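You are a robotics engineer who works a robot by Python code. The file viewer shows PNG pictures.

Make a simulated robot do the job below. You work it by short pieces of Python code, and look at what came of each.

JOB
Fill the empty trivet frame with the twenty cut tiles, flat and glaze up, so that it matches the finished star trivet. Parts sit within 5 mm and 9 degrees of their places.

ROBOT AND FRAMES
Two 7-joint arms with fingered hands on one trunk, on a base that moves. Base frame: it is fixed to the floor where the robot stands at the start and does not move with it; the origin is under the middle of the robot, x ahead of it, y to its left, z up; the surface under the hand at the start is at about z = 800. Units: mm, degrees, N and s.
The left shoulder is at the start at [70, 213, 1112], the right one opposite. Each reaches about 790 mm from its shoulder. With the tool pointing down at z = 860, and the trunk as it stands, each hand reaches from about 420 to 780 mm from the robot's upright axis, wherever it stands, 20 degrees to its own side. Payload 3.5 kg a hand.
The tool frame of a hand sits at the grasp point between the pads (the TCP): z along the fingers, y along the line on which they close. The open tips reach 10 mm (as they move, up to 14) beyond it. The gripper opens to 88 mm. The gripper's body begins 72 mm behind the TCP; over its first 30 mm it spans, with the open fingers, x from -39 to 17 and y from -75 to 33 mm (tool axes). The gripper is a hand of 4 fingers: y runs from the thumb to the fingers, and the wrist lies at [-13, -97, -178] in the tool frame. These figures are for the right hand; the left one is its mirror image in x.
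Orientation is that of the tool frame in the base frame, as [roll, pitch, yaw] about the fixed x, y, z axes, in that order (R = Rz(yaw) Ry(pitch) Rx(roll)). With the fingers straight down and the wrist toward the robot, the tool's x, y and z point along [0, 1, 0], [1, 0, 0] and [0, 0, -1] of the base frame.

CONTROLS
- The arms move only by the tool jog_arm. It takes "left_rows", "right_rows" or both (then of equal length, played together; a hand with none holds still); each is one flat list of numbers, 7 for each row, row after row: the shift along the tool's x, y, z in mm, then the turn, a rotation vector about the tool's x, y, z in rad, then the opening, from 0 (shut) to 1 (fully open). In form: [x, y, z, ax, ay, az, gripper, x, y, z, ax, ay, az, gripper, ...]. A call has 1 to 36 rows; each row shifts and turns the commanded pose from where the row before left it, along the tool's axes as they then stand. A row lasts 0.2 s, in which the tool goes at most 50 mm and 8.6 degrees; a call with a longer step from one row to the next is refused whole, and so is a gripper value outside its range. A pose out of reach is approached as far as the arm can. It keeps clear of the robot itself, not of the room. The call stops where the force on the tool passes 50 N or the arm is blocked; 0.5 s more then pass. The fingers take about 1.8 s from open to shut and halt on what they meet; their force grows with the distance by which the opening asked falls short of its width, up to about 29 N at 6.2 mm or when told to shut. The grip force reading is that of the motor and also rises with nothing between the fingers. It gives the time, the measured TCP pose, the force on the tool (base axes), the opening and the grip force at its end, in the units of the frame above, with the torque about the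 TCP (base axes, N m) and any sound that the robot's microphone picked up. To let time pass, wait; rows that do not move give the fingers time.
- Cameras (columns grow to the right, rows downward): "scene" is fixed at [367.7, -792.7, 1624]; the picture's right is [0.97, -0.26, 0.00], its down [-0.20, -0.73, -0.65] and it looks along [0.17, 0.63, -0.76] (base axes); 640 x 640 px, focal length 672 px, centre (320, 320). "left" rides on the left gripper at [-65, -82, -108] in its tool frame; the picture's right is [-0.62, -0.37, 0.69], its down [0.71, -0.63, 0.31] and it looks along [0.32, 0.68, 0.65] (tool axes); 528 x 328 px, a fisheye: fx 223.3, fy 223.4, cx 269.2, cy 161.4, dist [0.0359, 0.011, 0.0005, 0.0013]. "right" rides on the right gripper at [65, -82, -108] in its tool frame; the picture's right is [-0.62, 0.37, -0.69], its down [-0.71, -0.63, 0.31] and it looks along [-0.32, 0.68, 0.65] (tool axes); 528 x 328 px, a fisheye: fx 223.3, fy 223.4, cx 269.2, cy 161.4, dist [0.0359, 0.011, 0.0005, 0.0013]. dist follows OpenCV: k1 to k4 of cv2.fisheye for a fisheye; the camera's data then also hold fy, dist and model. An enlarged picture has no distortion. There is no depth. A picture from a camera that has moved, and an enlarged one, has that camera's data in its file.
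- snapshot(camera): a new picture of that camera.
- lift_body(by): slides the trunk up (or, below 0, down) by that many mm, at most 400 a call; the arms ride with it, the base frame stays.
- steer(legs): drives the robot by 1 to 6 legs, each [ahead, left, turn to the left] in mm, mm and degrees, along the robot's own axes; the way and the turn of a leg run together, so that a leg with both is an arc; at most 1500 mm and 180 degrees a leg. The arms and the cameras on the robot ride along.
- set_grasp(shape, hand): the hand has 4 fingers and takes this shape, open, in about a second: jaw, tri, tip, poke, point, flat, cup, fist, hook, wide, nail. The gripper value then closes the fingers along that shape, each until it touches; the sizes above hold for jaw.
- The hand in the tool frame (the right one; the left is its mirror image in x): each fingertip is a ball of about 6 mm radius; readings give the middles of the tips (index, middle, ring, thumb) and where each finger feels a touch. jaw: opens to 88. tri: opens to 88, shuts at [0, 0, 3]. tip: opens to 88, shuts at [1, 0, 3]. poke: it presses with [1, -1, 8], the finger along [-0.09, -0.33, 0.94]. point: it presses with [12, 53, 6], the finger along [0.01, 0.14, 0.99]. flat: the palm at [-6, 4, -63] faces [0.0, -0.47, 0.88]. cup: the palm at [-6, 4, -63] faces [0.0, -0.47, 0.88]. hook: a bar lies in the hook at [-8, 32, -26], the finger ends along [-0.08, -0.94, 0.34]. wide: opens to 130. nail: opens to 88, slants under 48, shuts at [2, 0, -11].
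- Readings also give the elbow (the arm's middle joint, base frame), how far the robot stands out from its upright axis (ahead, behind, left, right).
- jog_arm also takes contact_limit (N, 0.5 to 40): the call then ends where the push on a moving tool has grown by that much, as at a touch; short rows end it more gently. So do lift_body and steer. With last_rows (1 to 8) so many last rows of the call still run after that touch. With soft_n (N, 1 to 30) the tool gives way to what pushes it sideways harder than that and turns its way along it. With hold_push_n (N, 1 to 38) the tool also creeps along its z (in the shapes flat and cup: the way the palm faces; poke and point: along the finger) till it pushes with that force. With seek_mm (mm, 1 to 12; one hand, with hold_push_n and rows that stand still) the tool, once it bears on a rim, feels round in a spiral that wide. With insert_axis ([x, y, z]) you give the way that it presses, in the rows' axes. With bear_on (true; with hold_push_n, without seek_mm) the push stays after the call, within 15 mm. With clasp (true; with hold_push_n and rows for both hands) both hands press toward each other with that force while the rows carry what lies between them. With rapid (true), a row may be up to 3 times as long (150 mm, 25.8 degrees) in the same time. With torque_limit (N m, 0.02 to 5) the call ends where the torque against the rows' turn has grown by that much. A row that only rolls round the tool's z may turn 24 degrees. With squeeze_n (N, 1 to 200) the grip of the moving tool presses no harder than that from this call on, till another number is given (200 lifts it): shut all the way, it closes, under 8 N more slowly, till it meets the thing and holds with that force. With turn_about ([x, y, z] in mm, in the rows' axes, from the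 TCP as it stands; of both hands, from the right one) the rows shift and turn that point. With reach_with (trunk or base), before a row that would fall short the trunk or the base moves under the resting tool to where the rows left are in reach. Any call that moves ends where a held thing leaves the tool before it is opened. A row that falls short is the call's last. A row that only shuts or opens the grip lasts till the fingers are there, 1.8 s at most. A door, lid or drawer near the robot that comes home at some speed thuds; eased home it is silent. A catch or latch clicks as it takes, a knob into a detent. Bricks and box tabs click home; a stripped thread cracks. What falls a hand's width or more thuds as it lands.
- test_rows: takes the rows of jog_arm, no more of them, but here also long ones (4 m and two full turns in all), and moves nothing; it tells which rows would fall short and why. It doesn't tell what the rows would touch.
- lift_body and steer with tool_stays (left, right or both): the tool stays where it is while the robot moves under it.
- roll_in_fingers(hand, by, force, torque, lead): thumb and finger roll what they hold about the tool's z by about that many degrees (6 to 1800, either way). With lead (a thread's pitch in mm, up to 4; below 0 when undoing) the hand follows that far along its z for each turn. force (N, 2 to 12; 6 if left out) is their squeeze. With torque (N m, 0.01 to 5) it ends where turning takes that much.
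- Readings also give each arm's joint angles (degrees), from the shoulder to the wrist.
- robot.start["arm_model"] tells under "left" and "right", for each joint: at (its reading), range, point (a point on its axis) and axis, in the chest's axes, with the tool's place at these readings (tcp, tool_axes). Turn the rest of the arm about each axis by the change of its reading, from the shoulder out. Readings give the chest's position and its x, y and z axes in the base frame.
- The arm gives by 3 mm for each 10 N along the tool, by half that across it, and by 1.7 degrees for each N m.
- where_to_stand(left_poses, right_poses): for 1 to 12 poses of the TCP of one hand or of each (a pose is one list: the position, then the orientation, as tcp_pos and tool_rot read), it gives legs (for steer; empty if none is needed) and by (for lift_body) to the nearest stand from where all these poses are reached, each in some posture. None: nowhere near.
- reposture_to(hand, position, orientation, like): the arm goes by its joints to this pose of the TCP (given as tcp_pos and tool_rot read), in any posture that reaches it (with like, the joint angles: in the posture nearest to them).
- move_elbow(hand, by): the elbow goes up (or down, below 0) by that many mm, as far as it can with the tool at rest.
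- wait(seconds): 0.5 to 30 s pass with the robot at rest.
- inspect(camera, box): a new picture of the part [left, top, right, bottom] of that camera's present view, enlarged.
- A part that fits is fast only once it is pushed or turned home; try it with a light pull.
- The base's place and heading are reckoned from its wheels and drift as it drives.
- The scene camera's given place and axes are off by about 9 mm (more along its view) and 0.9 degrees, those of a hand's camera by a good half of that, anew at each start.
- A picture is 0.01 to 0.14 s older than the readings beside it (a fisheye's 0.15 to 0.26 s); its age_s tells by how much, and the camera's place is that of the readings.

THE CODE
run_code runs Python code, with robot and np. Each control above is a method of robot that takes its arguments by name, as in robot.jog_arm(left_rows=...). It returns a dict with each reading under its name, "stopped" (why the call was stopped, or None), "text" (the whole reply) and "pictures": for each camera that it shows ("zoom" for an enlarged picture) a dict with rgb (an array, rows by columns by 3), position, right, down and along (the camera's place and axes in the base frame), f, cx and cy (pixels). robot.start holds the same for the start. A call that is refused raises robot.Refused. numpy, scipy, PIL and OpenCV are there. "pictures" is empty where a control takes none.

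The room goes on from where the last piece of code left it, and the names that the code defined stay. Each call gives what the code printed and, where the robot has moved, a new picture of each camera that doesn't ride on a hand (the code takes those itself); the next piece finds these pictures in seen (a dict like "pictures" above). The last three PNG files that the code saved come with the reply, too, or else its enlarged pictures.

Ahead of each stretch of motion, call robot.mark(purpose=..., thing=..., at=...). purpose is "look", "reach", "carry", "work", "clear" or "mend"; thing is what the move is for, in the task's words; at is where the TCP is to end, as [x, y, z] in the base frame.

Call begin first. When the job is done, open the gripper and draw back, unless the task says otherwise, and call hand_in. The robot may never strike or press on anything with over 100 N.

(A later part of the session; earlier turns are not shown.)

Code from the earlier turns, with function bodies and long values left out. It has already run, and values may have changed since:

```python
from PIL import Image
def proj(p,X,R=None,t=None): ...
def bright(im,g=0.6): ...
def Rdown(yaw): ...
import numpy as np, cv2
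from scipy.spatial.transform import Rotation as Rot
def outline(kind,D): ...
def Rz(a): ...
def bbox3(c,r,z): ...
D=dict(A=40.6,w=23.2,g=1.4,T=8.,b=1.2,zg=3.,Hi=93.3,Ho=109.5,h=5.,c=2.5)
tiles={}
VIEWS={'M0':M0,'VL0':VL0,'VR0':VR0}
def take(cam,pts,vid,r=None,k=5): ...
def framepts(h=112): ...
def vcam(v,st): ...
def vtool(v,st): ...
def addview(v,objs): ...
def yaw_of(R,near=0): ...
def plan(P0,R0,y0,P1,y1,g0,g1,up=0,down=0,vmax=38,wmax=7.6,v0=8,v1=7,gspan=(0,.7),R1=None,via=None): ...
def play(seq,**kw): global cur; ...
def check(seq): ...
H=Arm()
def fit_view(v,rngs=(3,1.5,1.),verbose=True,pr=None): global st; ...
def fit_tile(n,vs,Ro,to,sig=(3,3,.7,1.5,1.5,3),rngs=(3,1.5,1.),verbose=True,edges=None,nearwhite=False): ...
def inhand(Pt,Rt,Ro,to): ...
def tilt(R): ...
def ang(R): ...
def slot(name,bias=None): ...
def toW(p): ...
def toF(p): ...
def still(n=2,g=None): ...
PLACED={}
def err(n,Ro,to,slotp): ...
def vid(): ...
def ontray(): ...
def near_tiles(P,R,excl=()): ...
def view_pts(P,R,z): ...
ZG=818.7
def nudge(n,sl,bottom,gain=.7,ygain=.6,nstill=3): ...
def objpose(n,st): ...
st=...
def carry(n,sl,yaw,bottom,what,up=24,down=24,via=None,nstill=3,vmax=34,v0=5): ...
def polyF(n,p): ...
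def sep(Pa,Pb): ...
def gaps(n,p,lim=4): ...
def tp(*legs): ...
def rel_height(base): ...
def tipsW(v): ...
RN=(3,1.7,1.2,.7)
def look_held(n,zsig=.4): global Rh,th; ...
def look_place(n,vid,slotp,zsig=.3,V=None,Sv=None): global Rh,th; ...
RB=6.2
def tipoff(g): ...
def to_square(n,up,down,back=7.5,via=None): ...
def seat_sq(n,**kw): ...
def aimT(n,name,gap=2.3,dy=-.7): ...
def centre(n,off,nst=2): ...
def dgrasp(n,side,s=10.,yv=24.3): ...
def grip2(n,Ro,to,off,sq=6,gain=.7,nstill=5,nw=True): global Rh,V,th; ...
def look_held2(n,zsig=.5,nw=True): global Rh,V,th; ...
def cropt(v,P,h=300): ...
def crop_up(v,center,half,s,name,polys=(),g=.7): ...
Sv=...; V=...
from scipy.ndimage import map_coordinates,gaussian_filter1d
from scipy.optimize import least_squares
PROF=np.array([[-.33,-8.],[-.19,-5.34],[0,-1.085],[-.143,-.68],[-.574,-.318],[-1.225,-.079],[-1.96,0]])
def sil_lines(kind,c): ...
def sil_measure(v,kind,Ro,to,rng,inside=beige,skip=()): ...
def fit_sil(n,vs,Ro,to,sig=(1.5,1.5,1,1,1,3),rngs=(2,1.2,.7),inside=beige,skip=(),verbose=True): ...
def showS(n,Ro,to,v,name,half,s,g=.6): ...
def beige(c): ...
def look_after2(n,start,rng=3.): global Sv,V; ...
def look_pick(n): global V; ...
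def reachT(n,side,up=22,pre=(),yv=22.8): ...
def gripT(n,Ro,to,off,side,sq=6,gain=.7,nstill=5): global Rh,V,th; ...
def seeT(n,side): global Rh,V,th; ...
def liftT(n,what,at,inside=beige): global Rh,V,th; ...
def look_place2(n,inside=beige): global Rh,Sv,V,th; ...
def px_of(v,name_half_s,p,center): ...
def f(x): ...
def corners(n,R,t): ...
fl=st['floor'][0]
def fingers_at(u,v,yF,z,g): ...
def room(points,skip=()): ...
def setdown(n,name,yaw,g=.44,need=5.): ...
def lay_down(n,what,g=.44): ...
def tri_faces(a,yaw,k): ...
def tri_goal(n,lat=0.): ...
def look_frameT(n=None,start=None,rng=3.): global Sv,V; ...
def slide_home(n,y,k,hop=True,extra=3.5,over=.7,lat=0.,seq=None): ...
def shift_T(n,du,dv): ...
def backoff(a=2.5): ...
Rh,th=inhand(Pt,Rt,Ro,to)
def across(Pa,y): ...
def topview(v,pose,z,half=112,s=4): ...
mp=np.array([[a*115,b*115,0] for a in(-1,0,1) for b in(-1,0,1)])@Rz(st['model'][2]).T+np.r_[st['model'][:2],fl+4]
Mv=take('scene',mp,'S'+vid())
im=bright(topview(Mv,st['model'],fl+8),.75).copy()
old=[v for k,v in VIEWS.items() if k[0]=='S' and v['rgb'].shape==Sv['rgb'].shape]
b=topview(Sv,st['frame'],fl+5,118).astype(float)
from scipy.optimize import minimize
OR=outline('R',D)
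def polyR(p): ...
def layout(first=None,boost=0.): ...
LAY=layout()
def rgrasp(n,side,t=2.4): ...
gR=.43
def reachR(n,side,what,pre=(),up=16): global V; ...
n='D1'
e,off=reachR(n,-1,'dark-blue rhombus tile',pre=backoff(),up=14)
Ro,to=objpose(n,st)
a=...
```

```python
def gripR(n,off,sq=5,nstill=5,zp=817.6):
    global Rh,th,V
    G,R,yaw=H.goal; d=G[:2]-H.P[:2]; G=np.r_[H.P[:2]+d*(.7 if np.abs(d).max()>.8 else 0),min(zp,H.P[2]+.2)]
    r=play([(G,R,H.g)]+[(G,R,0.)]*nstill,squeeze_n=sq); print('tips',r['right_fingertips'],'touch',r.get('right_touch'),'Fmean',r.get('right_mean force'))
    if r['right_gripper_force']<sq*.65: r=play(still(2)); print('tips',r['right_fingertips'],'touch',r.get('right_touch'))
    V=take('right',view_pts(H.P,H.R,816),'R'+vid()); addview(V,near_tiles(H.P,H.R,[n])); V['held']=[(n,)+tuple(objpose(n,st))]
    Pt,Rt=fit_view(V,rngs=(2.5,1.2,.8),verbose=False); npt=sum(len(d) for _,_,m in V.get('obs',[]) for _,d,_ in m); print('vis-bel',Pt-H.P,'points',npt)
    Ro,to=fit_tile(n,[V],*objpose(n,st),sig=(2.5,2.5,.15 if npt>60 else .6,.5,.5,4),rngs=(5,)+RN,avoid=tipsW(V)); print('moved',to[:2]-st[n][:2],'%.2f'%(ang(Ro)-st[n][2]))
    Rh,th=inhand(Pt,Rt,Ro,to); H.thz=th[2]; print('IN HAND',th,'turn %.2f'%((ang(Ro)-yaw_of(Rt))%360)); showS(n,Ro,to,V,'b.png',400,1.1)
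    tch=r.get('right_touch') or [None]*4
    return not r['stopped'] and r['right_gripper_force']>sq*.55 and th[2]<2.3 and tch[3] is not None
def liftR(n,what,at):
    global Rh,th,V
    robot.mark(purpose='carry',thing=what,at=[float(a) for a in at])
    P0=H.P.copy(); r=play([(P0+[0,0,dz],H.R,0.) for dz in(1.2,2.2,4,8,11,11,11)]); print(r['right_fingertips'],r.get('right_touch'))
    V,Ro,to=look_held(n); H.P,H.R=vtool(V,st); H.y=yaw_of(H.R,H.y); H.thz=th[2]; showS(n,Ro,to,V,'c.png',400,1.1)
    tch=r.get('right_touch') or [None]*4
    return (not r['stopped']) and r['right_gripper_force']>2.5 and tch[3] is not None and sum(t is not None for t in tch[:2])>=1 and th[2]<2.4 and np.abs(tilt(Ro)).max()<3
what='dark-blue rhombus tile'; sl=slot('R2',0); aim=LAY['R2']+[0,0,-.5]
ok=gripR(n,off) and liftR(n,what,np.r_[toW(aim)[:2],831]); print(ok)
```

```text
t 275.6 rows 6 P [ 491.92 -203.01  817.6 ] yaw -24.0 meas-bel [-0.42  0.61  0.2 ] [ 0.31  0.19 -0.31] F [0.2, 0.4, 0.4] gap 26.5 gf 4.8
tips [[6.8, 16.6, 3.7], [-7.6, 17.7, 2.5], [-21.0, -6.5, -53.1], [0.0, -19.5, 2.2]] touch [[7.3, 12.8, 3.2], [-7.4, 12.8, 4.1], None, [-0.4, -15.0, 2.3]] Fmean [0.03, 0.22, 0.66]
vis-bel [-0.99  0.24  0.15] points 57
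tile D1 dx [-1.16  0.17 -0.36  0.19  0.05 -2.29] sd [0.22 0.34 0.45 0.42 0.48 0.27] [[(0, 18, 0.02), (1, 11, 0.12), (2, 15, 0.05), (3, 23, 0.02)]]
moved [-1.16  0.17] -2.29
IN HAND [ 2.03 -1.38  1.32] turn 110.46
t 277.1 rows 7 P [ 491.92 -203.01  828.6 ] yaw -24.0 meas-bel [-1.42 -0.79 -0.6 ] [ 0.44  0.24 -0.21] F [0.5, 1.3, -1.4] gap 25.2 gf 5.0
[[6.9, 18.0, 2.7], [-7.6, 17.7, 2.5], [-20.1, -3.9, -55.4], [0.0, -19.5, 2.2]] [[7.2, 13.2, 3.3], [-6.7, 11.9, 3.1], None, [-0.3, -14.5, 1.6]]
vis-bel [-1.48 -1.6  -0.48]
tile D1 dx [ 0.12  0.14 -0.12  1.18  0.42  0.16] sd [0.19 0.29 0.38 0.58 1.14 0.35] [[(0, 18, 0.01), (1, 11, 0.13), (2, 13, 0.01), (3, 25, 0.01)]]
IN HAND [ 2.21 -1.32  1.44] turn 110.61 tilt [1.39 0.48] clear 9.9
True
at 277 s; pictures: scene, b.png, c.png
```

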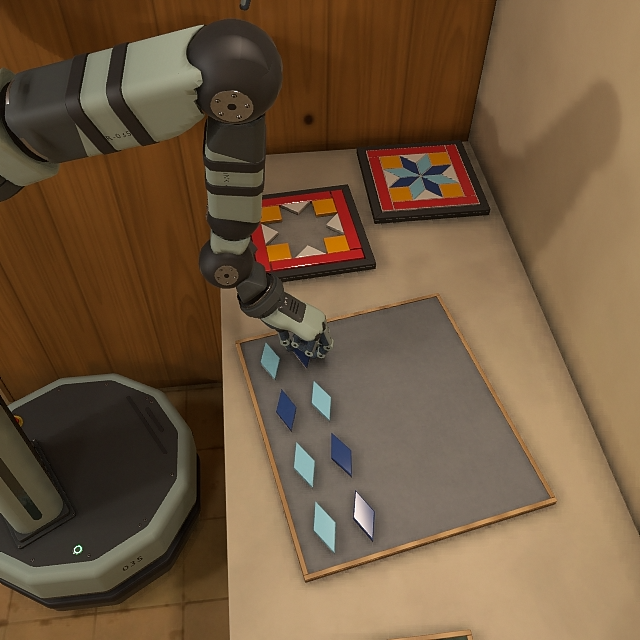

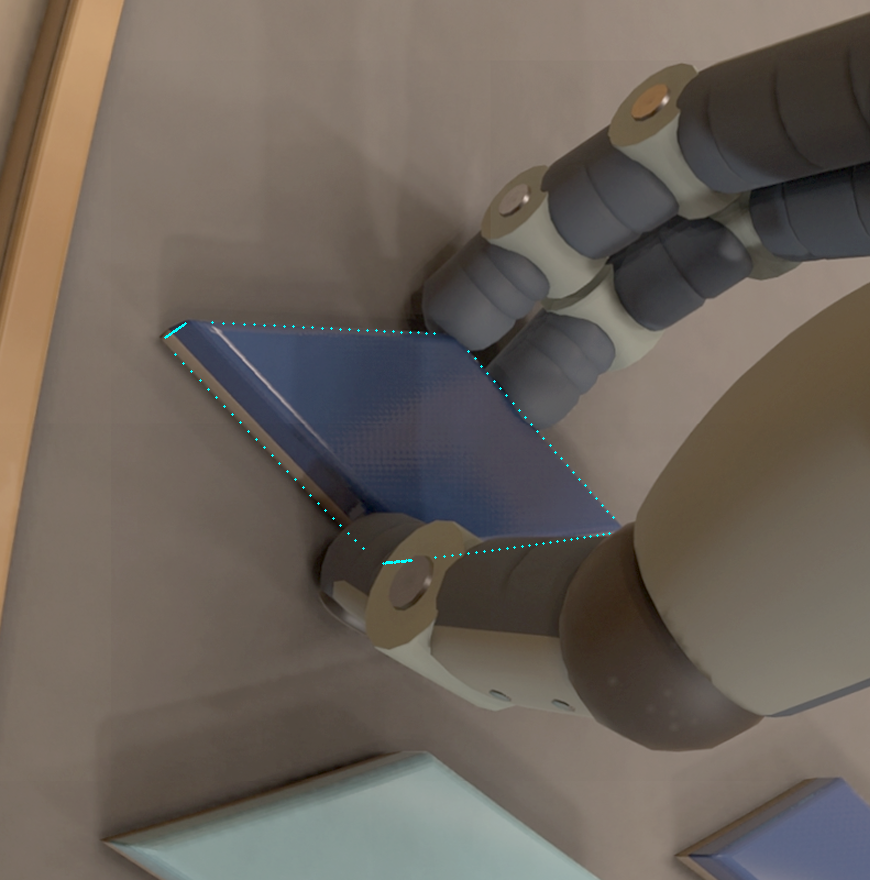

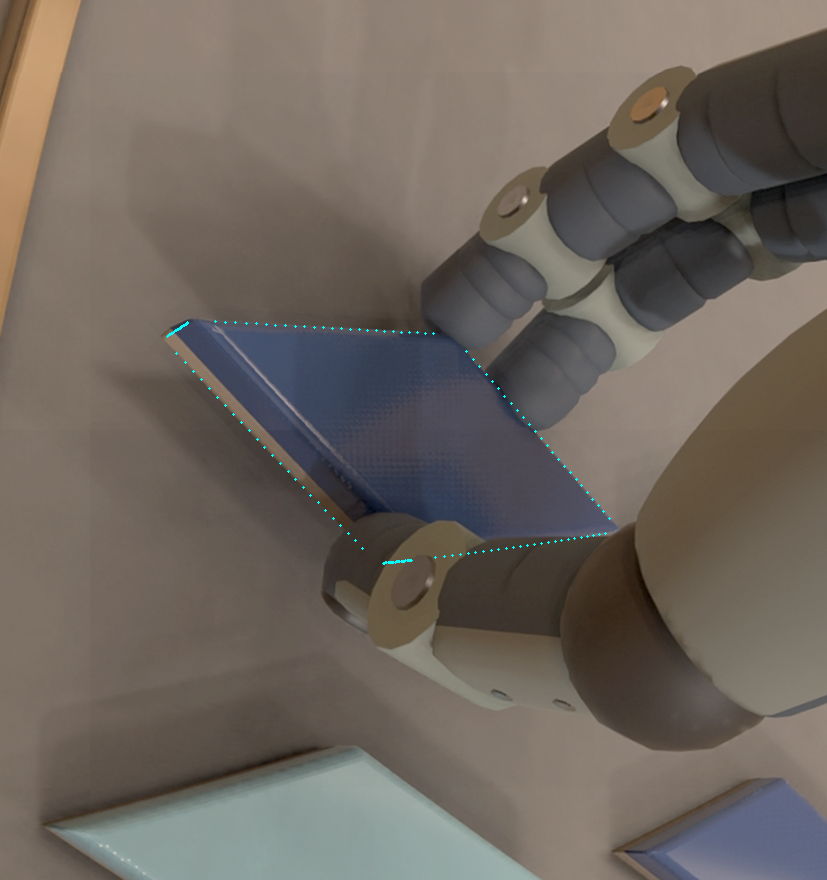

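```python
def look_placeR(n):
    global V,Sv,Ro,to
    V,Sv,Ro,to=look_place(n,vid(),aim); print(' TCP over floor %.1f'%(H.P[2]-fl))
    showS(n,Ro,to,V,'a.png',380,1.3); showS(n,Ro,to,Sv,'b.png',150,2.8)
r=carry(n,aim,-2,rel_height(8)+1.0,what,up=15,down=20,vmax=32)
if r and not r['stopped']: look_placeR(n)
```

```text
t 281.4 rows 18 P [540.62  95.79 832.74] yaw -1.6 meas-bel [-0.02  1.71  0.76] [ 0.1 -0.  -0.1] F [-0.6, 0.4, 0.5] gap 25.2 gf 5.3
touch [[6.8, 13.5, 3.0], [-7.6, 12.3, 3.0], None, [0.6, -15.7, 2.4]] q [109.0, -0.6, 26.8, 101.6, 44.5, 23.5, 32.8] elbow [413.9, -8.0, 1273.7]
tile D1 dx [ 0.12 -1.23  0.04 -0.38 -0.16  2.53] sd [0.52 0.57 0.29 0.93 0.97 0.33] [[(1, 12, 0.0), (2, 4, -0.03), (3, 24, 0.04)]]
R153 458 mad 0.05 out 0.00
S153 543 mad 0.04 out 0.00
  updated {'S2': array([-0.08, -0.45,  0.06]), 'T1': array([ 0.39, -0.12, -0.05]), 'T4': array([-0.37,  0.63, -0.5 ])}
hand [541.01  97.74 833.71] vis-bel [0.39 1.96 0.97] [ 0.06  0.03 -0.16] v [ 0.24  0.46  0.47 -0.02  0.02 -0.03]
 HAND CAM: err [0.48 0.76 2.37] bottom 11.48 tilt [0.54 0.53] in hand [ 0.98 -1.16  1.4 ] turn 113.15
tile D1 dx [ 0.15  0.41  0.   -0.   -0.   -0.05] sd [0.24 0.22 0.05 0.1  0.1  0.57] [[(1, 25, 0.0), (2, 13, 0.02)]]
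 SCENE: err [0.61 1.18 2.32]  gaps {'S4': 1.9, 'Q2': 2.2, 'T2': 1.3}
 TCP over floor 20.9
at 281 s; pictures: scene, a.png, b.png
```

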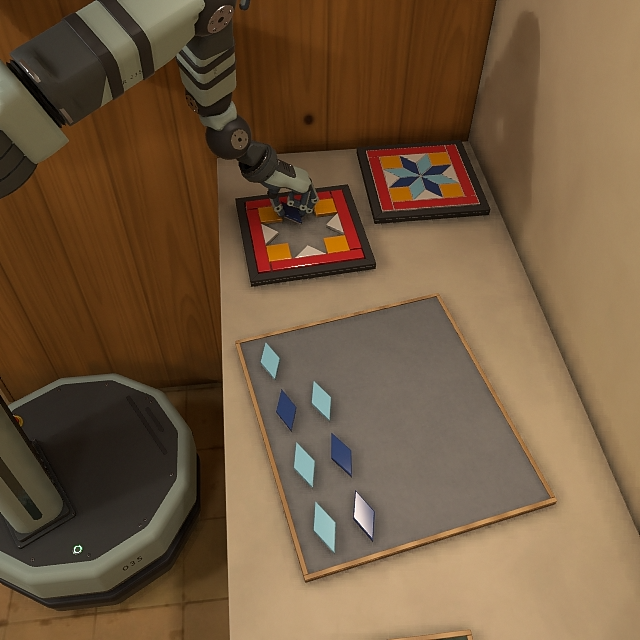

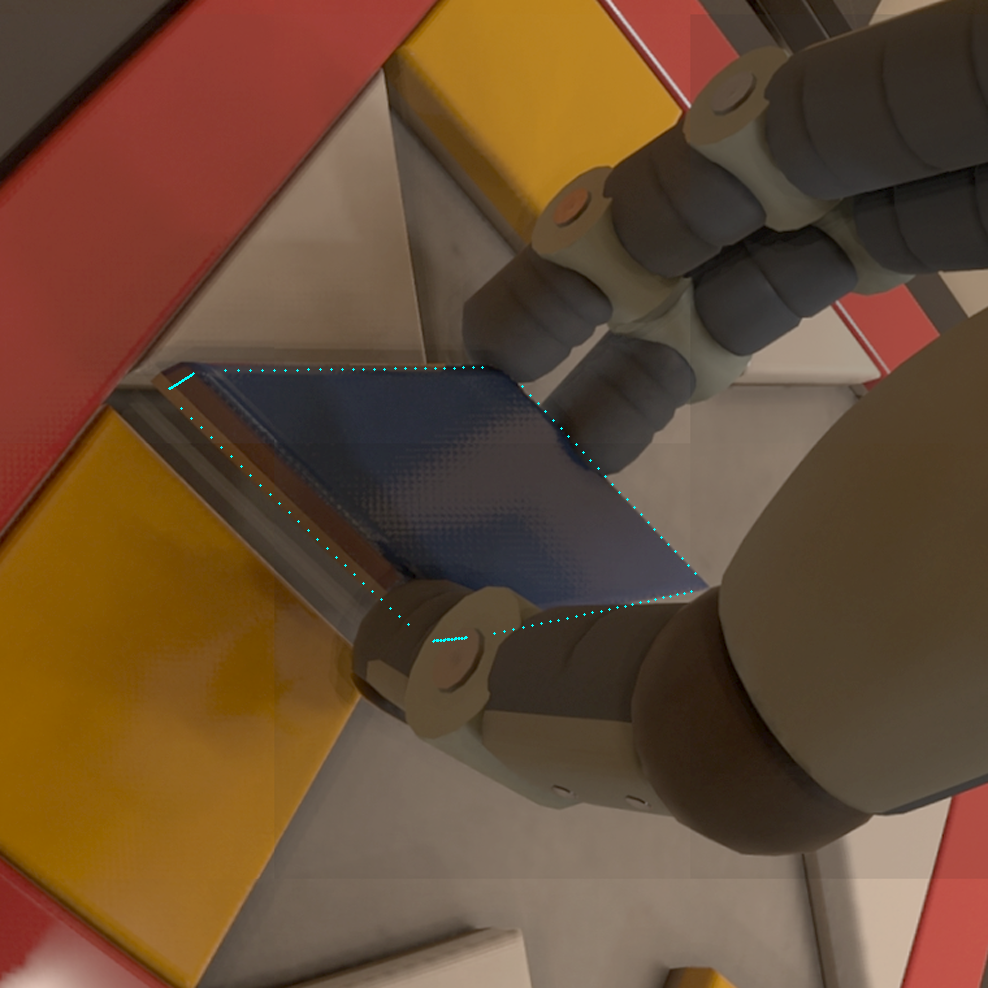

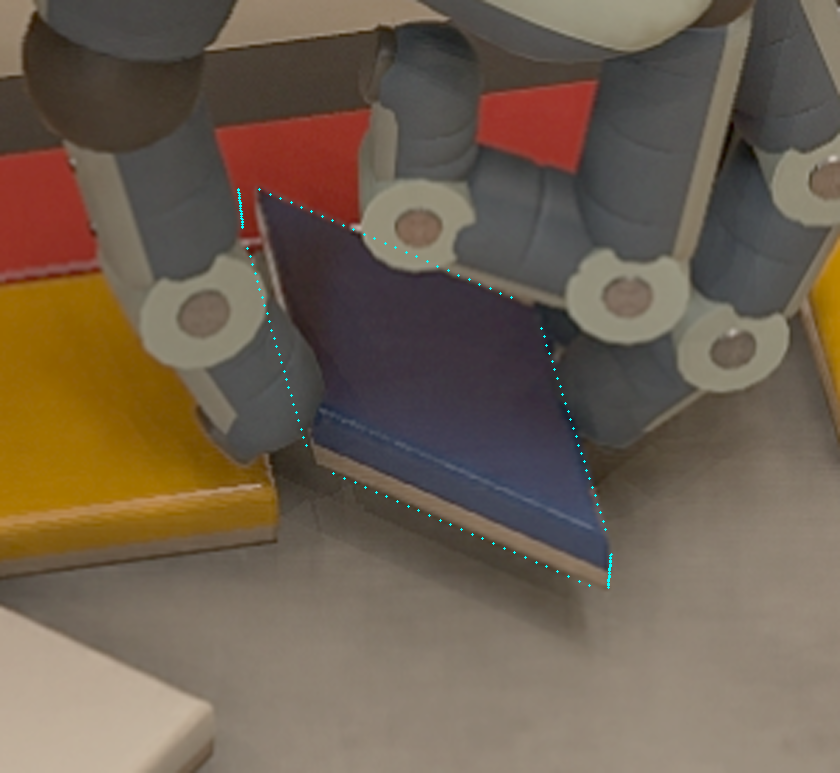

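```python
def raw(v,hs,p,c): q=px_of(v,hs,p,c).astype(int); return v['rgb'][q[1]-2:q[1]+3,q[0]-2:q[0]+3].reshape(-1,3).mean(0).round().astype(int).tolist()
print('hand tile',[raw(V,(380,1.3),p,to) for p in[(300,390),(420,390),(540,450),(650,560),(480,560)]],'bisque',raw(V,(380,1.3),(270,470),to),'fingers',[raw(V,(380,1.3),p,to) for p in[(510,330),(600,420),(420,610),(600,660),(480,640)]])
print('scene tile',[raw(Sv,(150,2.8),p,to) for p in[(290,230),(420,300),(540,420),(450,480)]],'bisque',raw(Sv,(150,2.8),(450,512),to),'fingers',[raw(Sv,(150,2.8),p,to) for p in[(270,390),(610,400),(420,120),(520,220)]])
```

```text
hand tile [[13, 14, 18], [13, 14, 20], [28, 22, 21], [32, 29, 35], [14, 16, 20]] bisque [27, 11, 4] fingers [[19, 15, 11], [17, 14, 11], [19, 12, 6], [20, 14, 9], [31, 21, 12]]
scene tile [[22, 17, 20], [22, 17, 23], [22, 18, 25], [27, 29, 41]] bisque [81, 62, 45] fingers [[38, 39, 39], [30, 30, 29], [41, 40, 39], [42, 43, 44]]
at 281 s; pictures: none, as the robot has not moved
```

```python
def glaze_ok(col,c,cam):
    r,g,b=c+1.
    if col=='db': return b>(.97 if cam!='scene' else 1.07)*g and b>.8*r
    if col=='lb': return g>.97*r and b>.8*g and g>28
    return beige(c)
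def bisque_ok(c):
    r,g,b=c+1.; return r>14 and g<.9*r and b<.93*g and b>.1*r
def sil_lines(kind,c):
    o=np.c_[outline(kind,D),np.zeros(len(outline(kind,D)))]; L=[]; near=[]; N=[]; Gl=[]
    for p0,p1 in zip(o,np.roll(o,-1,0)):
        e=(p1-p0)/np.linalg.norm(p1-p0); nn=np.array([e[1],-e[0],0]); nn*=np.sign(nn@(p0+p1)); N.append(nn)
        m=np.cross(e,p0-c); m*=np.sign(m@nn); m/=np.linalg.norm(m); pts=PROF[:,:1]*nn+PROF[:,1:]*np.array([0,0,1.]); k=np.argmax(pts@m)
        near.append(k==0); w=(pts[0]-pts[1])@m
        typ='f' if k else ('n' if (w>.55 or kind=='T') else 'x')       # x: seen edge-on, not used
        L.append((p0+pts[k]+e*3,p1+pts[k]-e*3,typ))
        if k==0 and kind=='R' and w>.55: Gl.append((p0+pts[1]+e*3,p1+pts[1]-e*3,'g'))
    for i in range(len(o)):
        if near[i]!=near[i-1]:
            mit=(N[i]+N[i-1])/(1+N[i]@N[i-1]); L.append((o[i]-mit*.06+[0,0,-2],o[i]-mit*.18+[0,0,-5],'v') if kind=='R' else (o[i]-mit*.06+[0,0,-2],o[i]-mit*.28+[0,0,-7],'v'))
    return L+Gl
SILCOL=['wh']; SILOCC=[()]
def sil_measure(v,kind,Ro,to,rng,inside=None,skip=()):
    Rc,tc=vcam(v,st); c=Ro.T@(tc-to); out=[]; colr=SILCOL[0] if kind=='R' else 'wh'
    if 'lg' not in v: v['lg']=np.log(cv2.GaussianBlur(v['rgb'].astype(np.float32),(0,0),1.)+8); v['sm']=cv2.GaussianBlur(v['rgb'].astype(np.float32),(0,0),1.)
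    cen=proj(v,to-[0,0,4],Rc,tc); mmpx=np.linalg.norm(to-tc)/v['f']; tips=H.tips if kind=='R' else []
    for j,(a,b,typ) in enumerate(sil_lines(kind,c)):
        if (v['cam'],j) in skip or typ=='x': continue
        k=max(3,int(np.linalg.norm(b-a)/1.5)); X=np.linspace(a,b,k); XW=X@Ro.T+to; U=proj(v,XW,Rc,tc)
        T=np.gradient(U,axis=0); T/=np.linalg.norm(T,axis=1,keepdims=True); Nn=np.c_[T[:,1],-T[:,0]]; Nn*=np.sign(((U-cen)*Nn).sum(1))[:,None]
        w=int(np.ceil(rng/mmpx))+4; s=np.arange(-w,w+.1,.5); al=np.linspace(-.7,.7,5)/mmpx
        for x,xw,u,t_,nn in zip(X,XW,U,T,Nn):
            dr=(tc-xw)/np.linalg.norm(tc-xw)
            if any(np.linalg.norm((p-xw)-max(0,(p-xw)@dr)*dr)<7.5 for p in tips): continue
            if any(blocked(xw,dr,P,zt) for P,zt in SILOCC[0]): continue
            P=u+s[:,None,None]*nn+al[None,:,None]*t_
            if P.min()<2 or P[...,0].max()>v['rgb'].shape[1]-3 or P[...,1].max()>v['rgb'].shape[0]-3: continue
            pr=np.stack([map_coordinates(v['lg'][...,ch],[P[...,1],P[...,0]],order=1).mean(1) for ch in range(3)],1)
            gr=np.linalg.norm(gaussian_filter1d(pr,1.5,axis=0,order=1),axis=1)*2
            sc=gr*np.exp(-.5*(s*mmpx/rng)**2); cand=[i for i in range(6,len(s)-6) if gr[i]>.025 and gr[i]>=gr[i-1] and gr[i]>=gr[i+1]]
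            dpx=max(2.,.45/mmpx)
            for i in sorted(cand,key=lambda i:-sc[i])[:3]:
                q=u+nn*s[i]; ci,co=[v['sm'][int(round(p[1])),int(round(p[0]))] for p in(q-nn*dpx,q+nn*dpx)]
                if kind!='R': ok=beige(ci)
                elif typ=='n': ok=bisque_ok(ci)
                elif typ=='g': ok=glaze_ok(colr,ci,v['cam']) and bisque_ok(co)
                else: ok=glaze_ok(colr,ci,v['cam']) and np.abs(np.log((ci+8)/(co+8))).max()>.15
                if ok: out.append((j,typ,x,q,nn,mmpx)); break
                if kind!='R': break
    return out
def blocked(x,dr,P,zt):
    if x[2]>zt-.6: return False
    for z in(zt-.6,(x[2]+zt)/2):
        q=x+dr*(z-x[2])/dr[2]
        if cv2.pointPolygonTest(P,(float(q[0]),float(q[1])),True)>-.4: return True
    return False
def set_sil(n,V):
    SILCOL[0]=tiles[n]['col']; H.tips=tipsW(V); SILOCC[0]=[(polyF(m,st[m]).astype(np.float32),fl+8) for m in PLACED if m!=n and np.linalg.norm(st[m][:2]-H.P[:2])<110]
set_sil(n,V)
Rh0=Rz(110.6-113.15)@Ro; R2,t2=fit_sil(n,[V,Sv],Rh0,H.P+H.R@np.array([2.2,-1.3,1.44]),sig=(1.2,1.2,.5,1.5,1.5,2),rngs=(2,1.2,.7))
print(err(n,R2,t2,aim),'bottom',t2[2]-8-fl,tilt(R2),gaps(n,toF(np.r_[t2[:2],ang(R2)]),6),inhand(H.P,H.R,R2,t2)[1],(ang(R2)-H.y)%360)
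showS(n,R2,t2,V,'a.png',380,1.3,g=.5); showS(n,R2,t2,Sv,'b.png',150,2.8,g=.5)
```

```text
sil dx [ 0.84 -1.01 -0.04 -0.8  -0.4   1.12] sd [0.21 0.22 0.26 0.86 1.06 0.43] [('right', [(0, 'n', 17, 0.14), (1, 'f', 15, 0.04), (2, 'f', 10, 0.35), (3, 'f', 14, 0.7), (4, 'v', 1, 0.0)]), ('scene', [(1, 'n', 21, -0.03), (2, 'f', 10, 0.0), (3, 'f', 12, 0.69), (4, 'v', 2, 0.92), (5, 'v', 2, 0.06), (6, 'g', 21, 0.02)])]
[1.21 1.01 0.94] bottom 11.395312123081453 [-0.24  0.11] {'S4': 1.3, 'Q2': 3.7, 'T2': 0.7} [ 1.22 -0.43  1.48] 111.71878634519676
at 281 s; pictures: a.png, b.png
```

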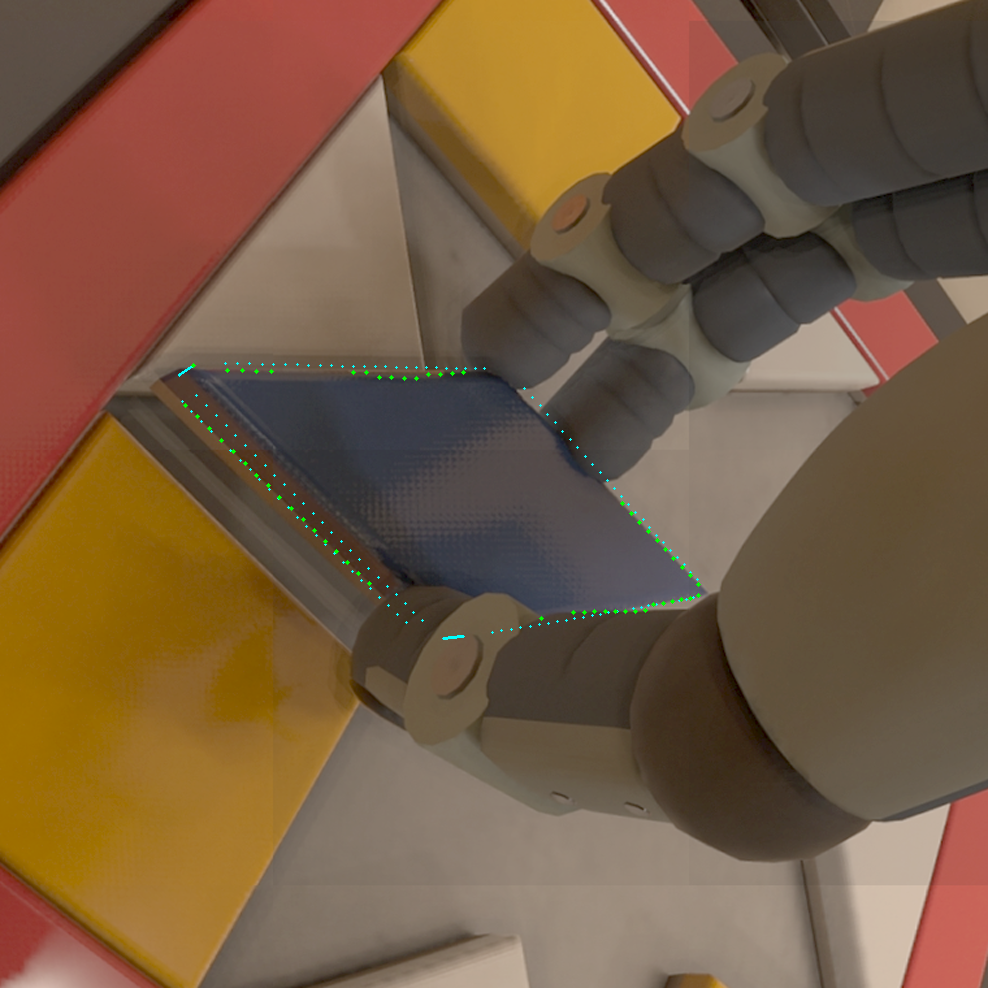

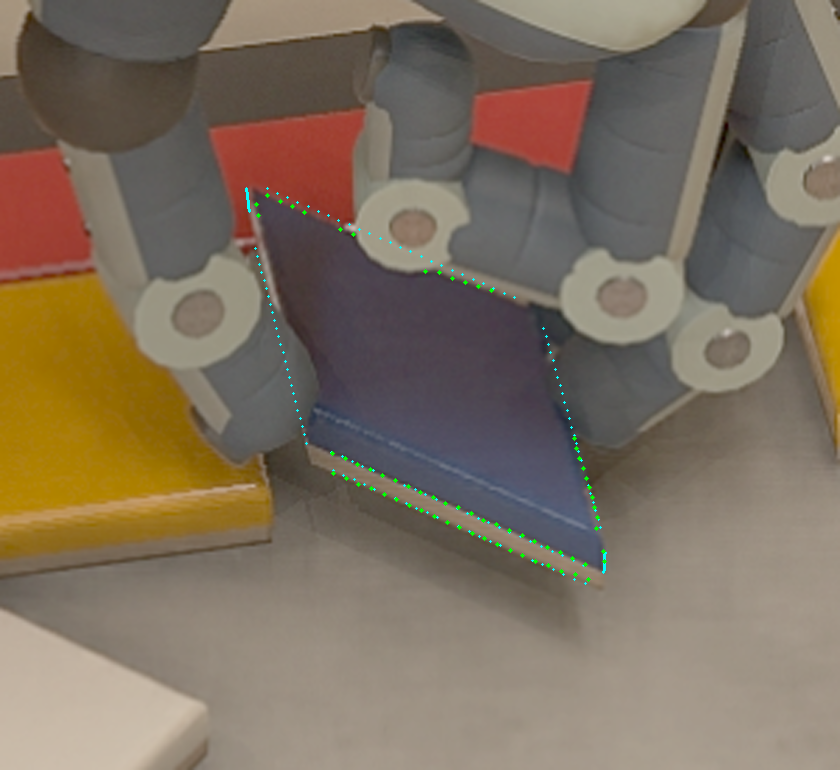

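```python
VL=VIEWS['R152']; print(VL['id'],VL.get('held',[None])[0][0])
PL,RL=vtool(VL,st); R_,t_=fit_tile(n,[VL],*VL['held'][0][1:],sig=(1.5,1.5,.4,1.5,1.5,3),rngs=RN,avoid=tipsW(VL)); RhL,thL=inhand(PL,RL,R_,t_); print(thL)
def toolcrop(v,s=14,xr=(-42,42),yr=(-26,26),z=1.5):
    P,R=vtool(v,st); A,B=np.meshgrid(np.arange(xr[1],xr[0],-1/s),np.arange(yr[1],yr[0],-1/s))
    U=proj(v,np.c_[A.ravel(),B.ravel(),np.full(A.size,z)]@R.T+P,*vcam(v,st)).reshape(A.shape+(2,)).astype(np.float32)
    return cv2.remap(v['rgb'],U[...,0],U[...,1],cv2.INTER_CUBIC)
def both(v1,v2,Rh_,th_,name,s=13):
    ims=[]
    for v,g in((v1,.65),(v2,.5)):
        im=bright(toolcrop(v,s,z=th_[2]+.7),g).copy(); o=np.c_[OR,np.zeros(4)]@Rh_.T+th_
        for a,b in zip(o,np.roll(o,-1,0)):
            for p in np.linspace(a,b,22): cv2.circle(im,(int((42-p[0])*s),int((26-p[1])*s)),1,(0,255,255),-1)
        ims.append(im)
    Image.fromarray(np.vstack(ims)).save(name)
both(VL,V,RhL,thL,'a.png')
```

```text
R152 D1
tile D1 dx [-0.33  0.22 -0.18  1.55  0.65  0.3 ] sd [0.19 0.28 0.38 0.57 1.1  0.35] [[(0, 18, 0.02), (1, 11, 0.18), (2, 15, 0.01), (3, 25, 0.02)]]
[ 2.41 -1.67  0.94]
at 281 s; pictures: a.png
```

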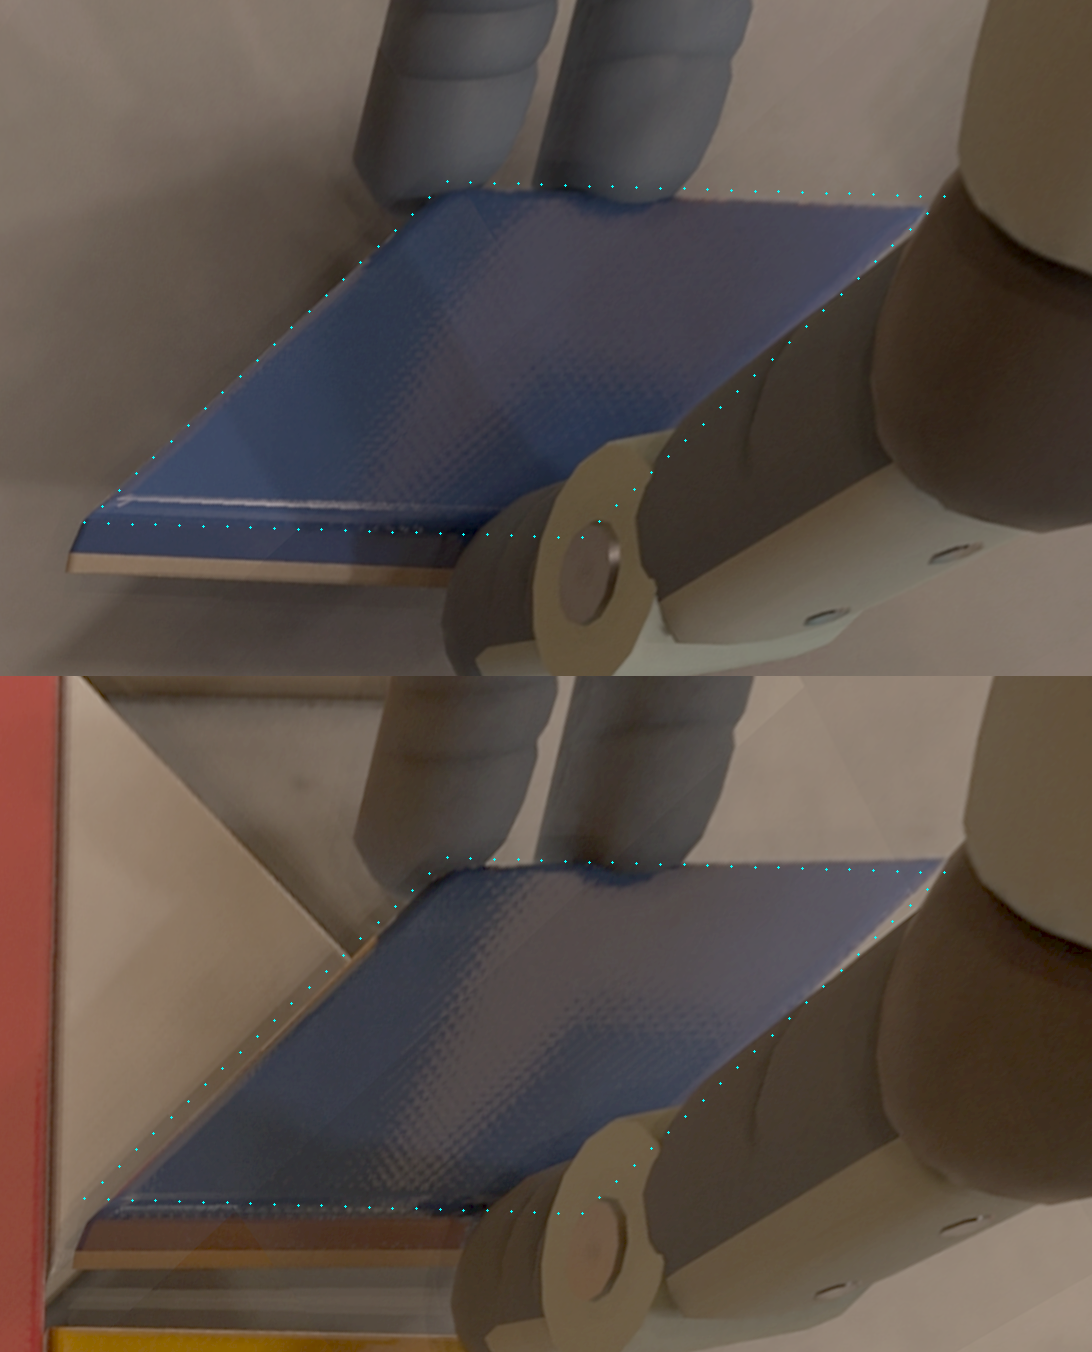

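```python
for a in(0,3,6):
    R0=H.R@Rot.from_rotvec([0,-np.radians(a),0]).as_matrix()@RhL; t0=H.P+H.R@np.array([2.2,-1.5,1.4])
    R2,t2=fit_tile(n,[V,Sv],R0,t0,sig=(1.5,1.5,.8,4,4,3),rngs=RN,avoid=tipsW(V))
    print(a,'colour',err(n,R2,t2,aim),'bottom %.2f'%(t2[2]-8-fl),tilt(R2),inhand(H.P,H.R,R2,t2)[1],(ang(R2)-H.y)%360)
    R3,t3=fit_sil(n,[V,Sv],R0,t0,sig=(1.5,1.5,.8,4,4,3),rngs=(2,1.2,.7))
    print(a,'sil',err(n,R3,t3,aim),'bottom %.2f'%(t3[2]-8-fl),tilt(R3),inhand(H.P,H.R,R3,t3)[1],(ang(R3)-H.y)%360)
corners(n,R2,t2)
showS(n,R2,t2,V,'a.png',380,1.3,g=.5); showS(n,R2,t2,Sv,'b.png',150,2.8,g=.5)
```

```text
tile D1 dx [ 0.22 -0.99  0.02 -2.14  0.8   2.2 ] sd [0.27 0.23 0.55 1.73 1.5  0.52] [[(1, 13, 0.02), (2, 4, 0.14), (3, 24, 0.05)], [(1, 25, 0.01), (2, 13, -0.27)]]
0 colour [0.4  0.99 2.16] bottom 11.49 [-1.01  1.82] [ 1.22 -1.25  1.38] 112.93672554665118
sil dx [ 1.06 -2.08  0.37 -3.67 -0.61  0.24] sd [0.17 0.23 0.24 0.65 1.07 0.41] [('right', [(0, 'n', 16, 0.03), (2, 'f', 1, 0.9), (3, 'f', 17, 0.1), (4, 'v', 1, -0.04), (6, 'g', 6, 0.96)]), ('scene', [(1, 'n', 21, -0.0), (2, 'f', 11, 0.04), (3, 'f', 13, 0.0), (4, 'v', 2, 0.48), (5, 'v', 2, -0.0), (6, 'g', 21, 0.01)])]
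0 sil [ 1.28 -0.05  0.23] bottom 11.85 [-2.49  0.41] [ 0.16 -0.38  1.02] 111.00364460037721
tile D1 dx [ 0.41 -1.03 -0.21  0.13  1.09  1.9 ] sd [0.28 0.23 0.55 1.71 1.43 0.57] [[(1, 12, 0.03), (2, 3, 0.22), (3, 24, 0.1)], [(1, 25, 0.01), (2, 13, -0.2)]]
3 colour [0.58 0.96 1.9 ] bottom 11.27 [-1.73  2.14] [ 1.18 -1.06  1.61] 112.6774074375952
sil dx [ 1.08 -2.05  0.33 -0.6  -0.66  0.32] sd [0.17 0.23 0.24 0.64 1.06 0.4 ] [('right', [(0, 'n', 17, 0.07), (1, 'f', 4, 0.58), (2, 'f', 4, 0.91), (3, 'f', 17, 0.16), (4, 'v', 1, -0.03), (6, 'g', 3, 0.93)]), ('scene', [(1, 'n', 21, -0.0), (2, 'f', 11, 0.04), (3, 'f', 13, 0.01), (4, 'v', 2, 0.53), (5, 'v', 2, -0.01), (6, 'g', 21, 0.0)])]
3 sil [ 1.31 -0.02  0.29] bottom 11.81 [-2.41  0.44] [ 0.19 -0.36  1.07] 111.06750938520702
tile D1 dx [ 0.51 -0.97 -0.42  2.59  1.42  1.7 ] sd [0.26 0.3  0.63 1.6  1.57 0.41] [[(1, 13, 0.03), (2, 4, 0.23), (3, 24, 0.07)], [(1, 25, -0.0), (2, 13, -0.2)]]
6 colour [0.68 1.02 1.75] bottom 11.06 [-2.28  2.52] [ 1.24 -0.96  1.82] 112.52735244177167
sil dx [ 0.19 -0.99  0.21  4.29  1.15  2.75] sd [0.19 0.2  0.22 0.63 1.05 0.4 ] [('right', [(0, 'n', 17, 0.01), (1, 'f', 14, -0.01), (2, 'f', 10, 0.24), (3, 'f', 20, 0.09)]), ('scene', [(1, 'n', 21, 0.01), (2, 'f', 9, -0.19), (3, 'f', 14, -0.02), (5, 'v', 2, 0.12), (6, 'g', 21, 0.01)])]
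6 sil [0.36 0.99 2.78] bottom 11.68 [-0.6   2.22] [ 1.21 -1.28  1.19] 113.55021553589137
0 [[-28.4, 68.5, 18.3], [-27.6, 30.3, 19.9], [0.0, 3.7, 19.8], [-0.8, 42.0, 18.2]]
-8 [[-28.7, 68.2, 10.3], [-27.9, 29.9, 11.9], [-0.3, 3.4, 11.8], [-1.1, 41.6, 10.3]]
at 281 s; pictures: a.png, b.png
```

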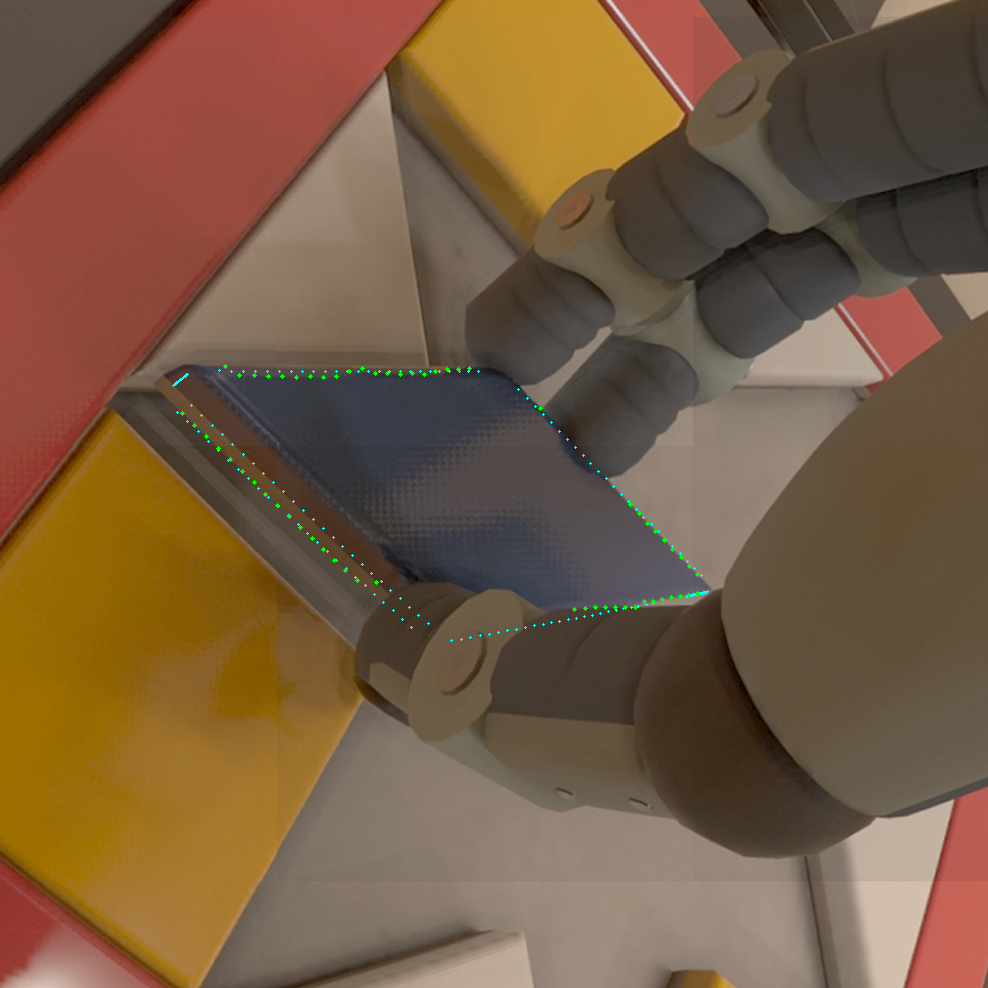

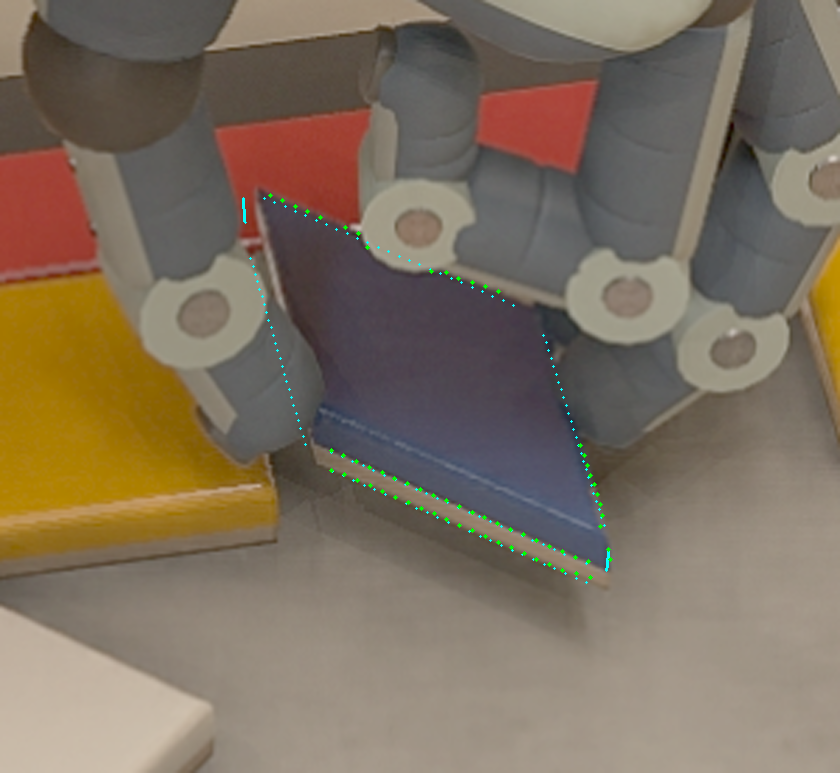

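```python
def corner3(i,z,grow=0.):
    ins=np.interp(z,PROF[:,1],PROF[:,0])+grow; k=1/np.sin(np.radians(22.5 if i%2==0 else 67.5))
    return np.r_[OR[i]*(1+ins*k/np.linalg.norm(OR[i])),z]
c0=t2.copy(); S_=(150,2.8); V_=(380,1.3)
obs=[(Sv,S_,(316,463),1,-8),(Sv,S_,(313,445),1,-5.34),(Sv,S_,(609,588),2,-8),(Sv,S_,(610,572),2,-5.34),(Sv,S_,(610,541),2,-1.1),(Sv,S_,(257,188),0,-.75),
     (V,V_,(155,381),0,-8),(V,V_,(162,373),0,-5.34),(V,V_,(180,364),0,-1.),(V,V_,(708,591),2,-.75)]
for free in(0,1):
    def f(x):
        R=Rot.from_rotvec(np.radians(x[3:6])).as_matrix()@R2; t=c0+x[:3]
        return np.r_[np.concatenate([(proj(v,R@corner3(i,z,x[6])+t,*vcam(v,st))-px_of(v,hs,p,c0))*(.29 if v is Sv else .13) for v,hs,p,i,z in obs]),x[6]*(.01 if free else 100)]
    so=least_squares(f,np.zeros(7)); x=so.x; R4=Rot.from_rotvec(np.radians(x[3:6])).as_matrix()@R2; t4=c0+x[:3]
    print(so.fun.round(1)); print('grow',x[6],err(n,R4,t4,aim),'bottom %.2f'%(t4[2]-8-fl),tilt(R4),inhand(H.P,H.R,R4,t4)[1],(ang(R4)-H.y)%360); corners(n,R4,t4)
showS(n,R4,t4,V,'a.png',380,1.3,g=.5); showS(n,R4,t4,Sv,'b.png',150,2.8,g=.5)
```

```text
[ 0.   0.2  0.1  0.1 -0.2  0.1 -0.2 -0.1 -0.1  0.1 -0.5  0.4 -0.1  0.1  0.2 -0.   0.3 -0.5  0.1 -0.5  0. ]
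grow 0.00010261197279968191 [1.21 1.76 0.9 ] bottom 10.19 [-2.09 -0.06] [ 1.97 -0.41  2.69] 111.67813919935067
0 [[-27.4, 69.4, 17.0], [-27.2, 31.2, 18.4], [0.1, 4.3, 19.4], [-0.1, 42.5, 18.0]]
-8 [[-27.3, 69.1, 9.0], [-27.1, 30.9, 10.4], [0.1, 4.0, 11.4], [-0.1, 42.2, 10.0]]
[-0.   0.2  0.   0.1 -0.2  0.1 -0.2 -0.1 -0.   0.1 -0.5  0.4 -0.2  0.1  0.2 -0.   0.3 -0.6  0.2 -0.5  0. ]
grow 0.0374443694041933 [1.21 1.71 0.88] bottom 10.24 [-2.15 -0.04] [ 1.92 -0.42  2.63] 111.65294392288666
0 [[-27.4, 69.4, 17.0], [-27.2, 31.1, 18.4], [0.0, 4.2, 19.5], [-0.1, 42.5, 18.1]]
-8 [[-27.3, 69.1, 9.0], [-27.1, 30.8, 10.4], [0.1, 3.9, 11.5], [-0.1, 42.2, 10.1]]
at 281 s; pictures: a.png, b.png
```

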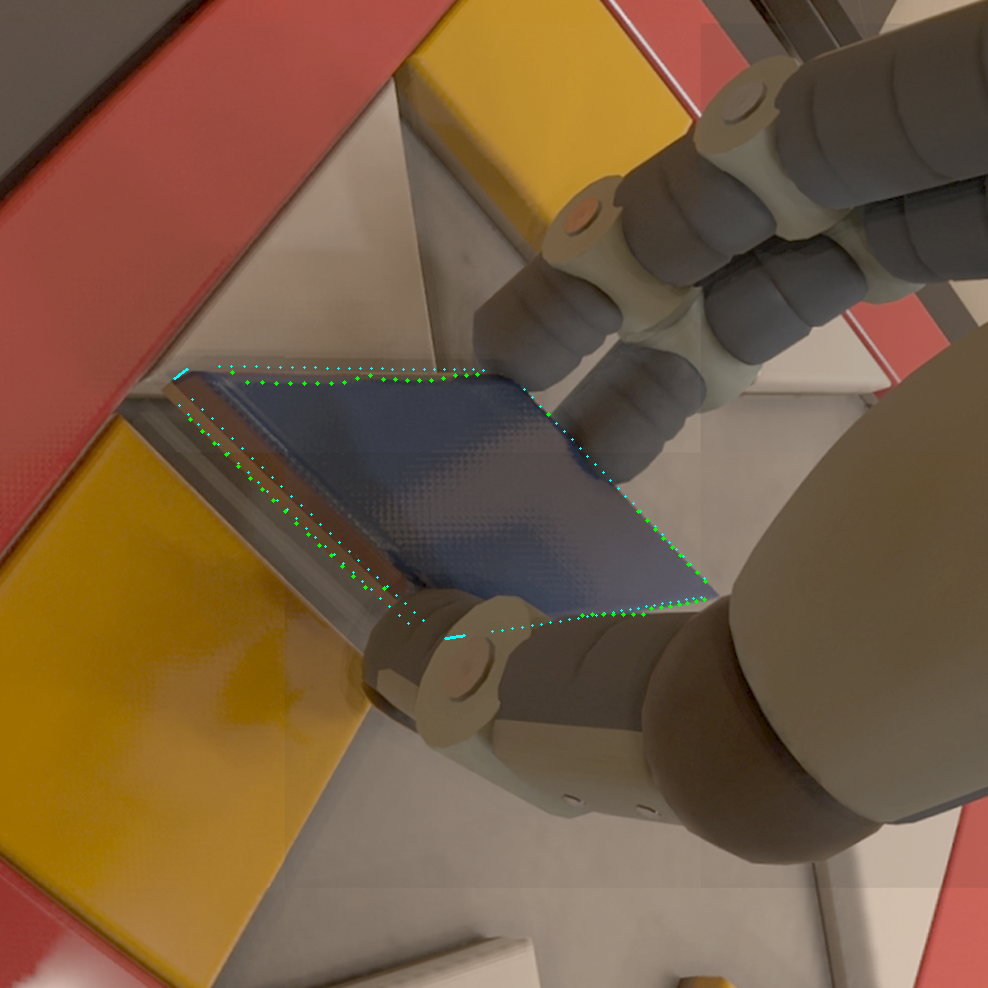

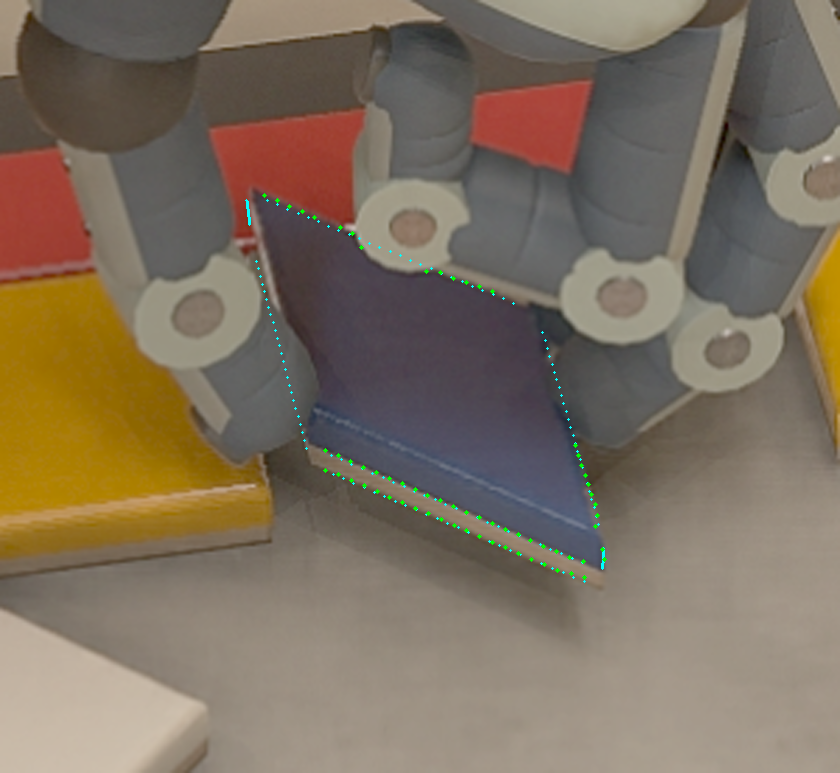

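```python
pw=toW(aim+[.9,1.2,1.5]); Ro=Rot.from_rotvec(np.radians([-1.8,.8,0])).as_matrix()@Rz(pw[2]); to=np.r_[pw[:2],fl+8+11.]
Rh,th=inhand(H.P,H.R,Ro,to); H.thz=th[2]; print(th)
nudge(n,aim,9.3,gain=.85,ygain=.9,nstill=2)
def look_hand():
    global V,Sv
    V=take('right',np.vstack([framepts(),bbox3(H.P,40,H.P[2])]),'R'+vid()); addview(V,['frame','model']+list(PLACED))
    Sv=take('scene',np.vstack([framepts(),framepts(90)+[0,0,18]]),'S'+vid()); Sv['objs']=['frame']+list(PLACED)
    Pt,Rt=vtool(V,st); V['held']=[(n,Rt@Rh,Pt+Rt@th)]
    Pt,Rt=fit_view(V,rngs=(3.,1.5,.8),verbose=False); V['held']=Sv['held']=[(n,Rt@Rh,Pt+Rt@th)]
    print('vis-bel',Pt-H.P,'TCP over floor %.1f'%(Pt[2]-fl)); H.P,H.R=Pt,Rt; H.y=yaw_of(Rt,H.y)
    return Rt@Rh,Pt+Rt@th
Vprev=V; Ro,to=look_hand(); print(err(n,Ro,to,aim),gaps(n,toF(np.r_[to[:2],ang(Ro)]),6))
both(Vprev,V,Rh,th,'a.png'); showS(n,Ro,to,Sv,'b.png',150,2.8,g=.5)
```

```text
[ 1.42 -0.74  1.88]
nudge [-0.85 -0.99 -1.7 ] -1.37
t 282.1 rows 3 P [540.16  96.75 832.02] yaw -3.1 meas-bel [ 0.04  0.45 -0.72] [-0.03 -0.4   0.22] F [-0.3, 0.3, -1.0] gap 25.2 gf 4.7
vis-bel [ 1.19 -0.66  0.15] TCP over floor 19.3
[ 1.36 -0.43  0.48] {'S4': 2.6, 'Q2': 4.2, 'T2': 1.6}
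at 282 s; pictures: scene, a.png, b.png
```

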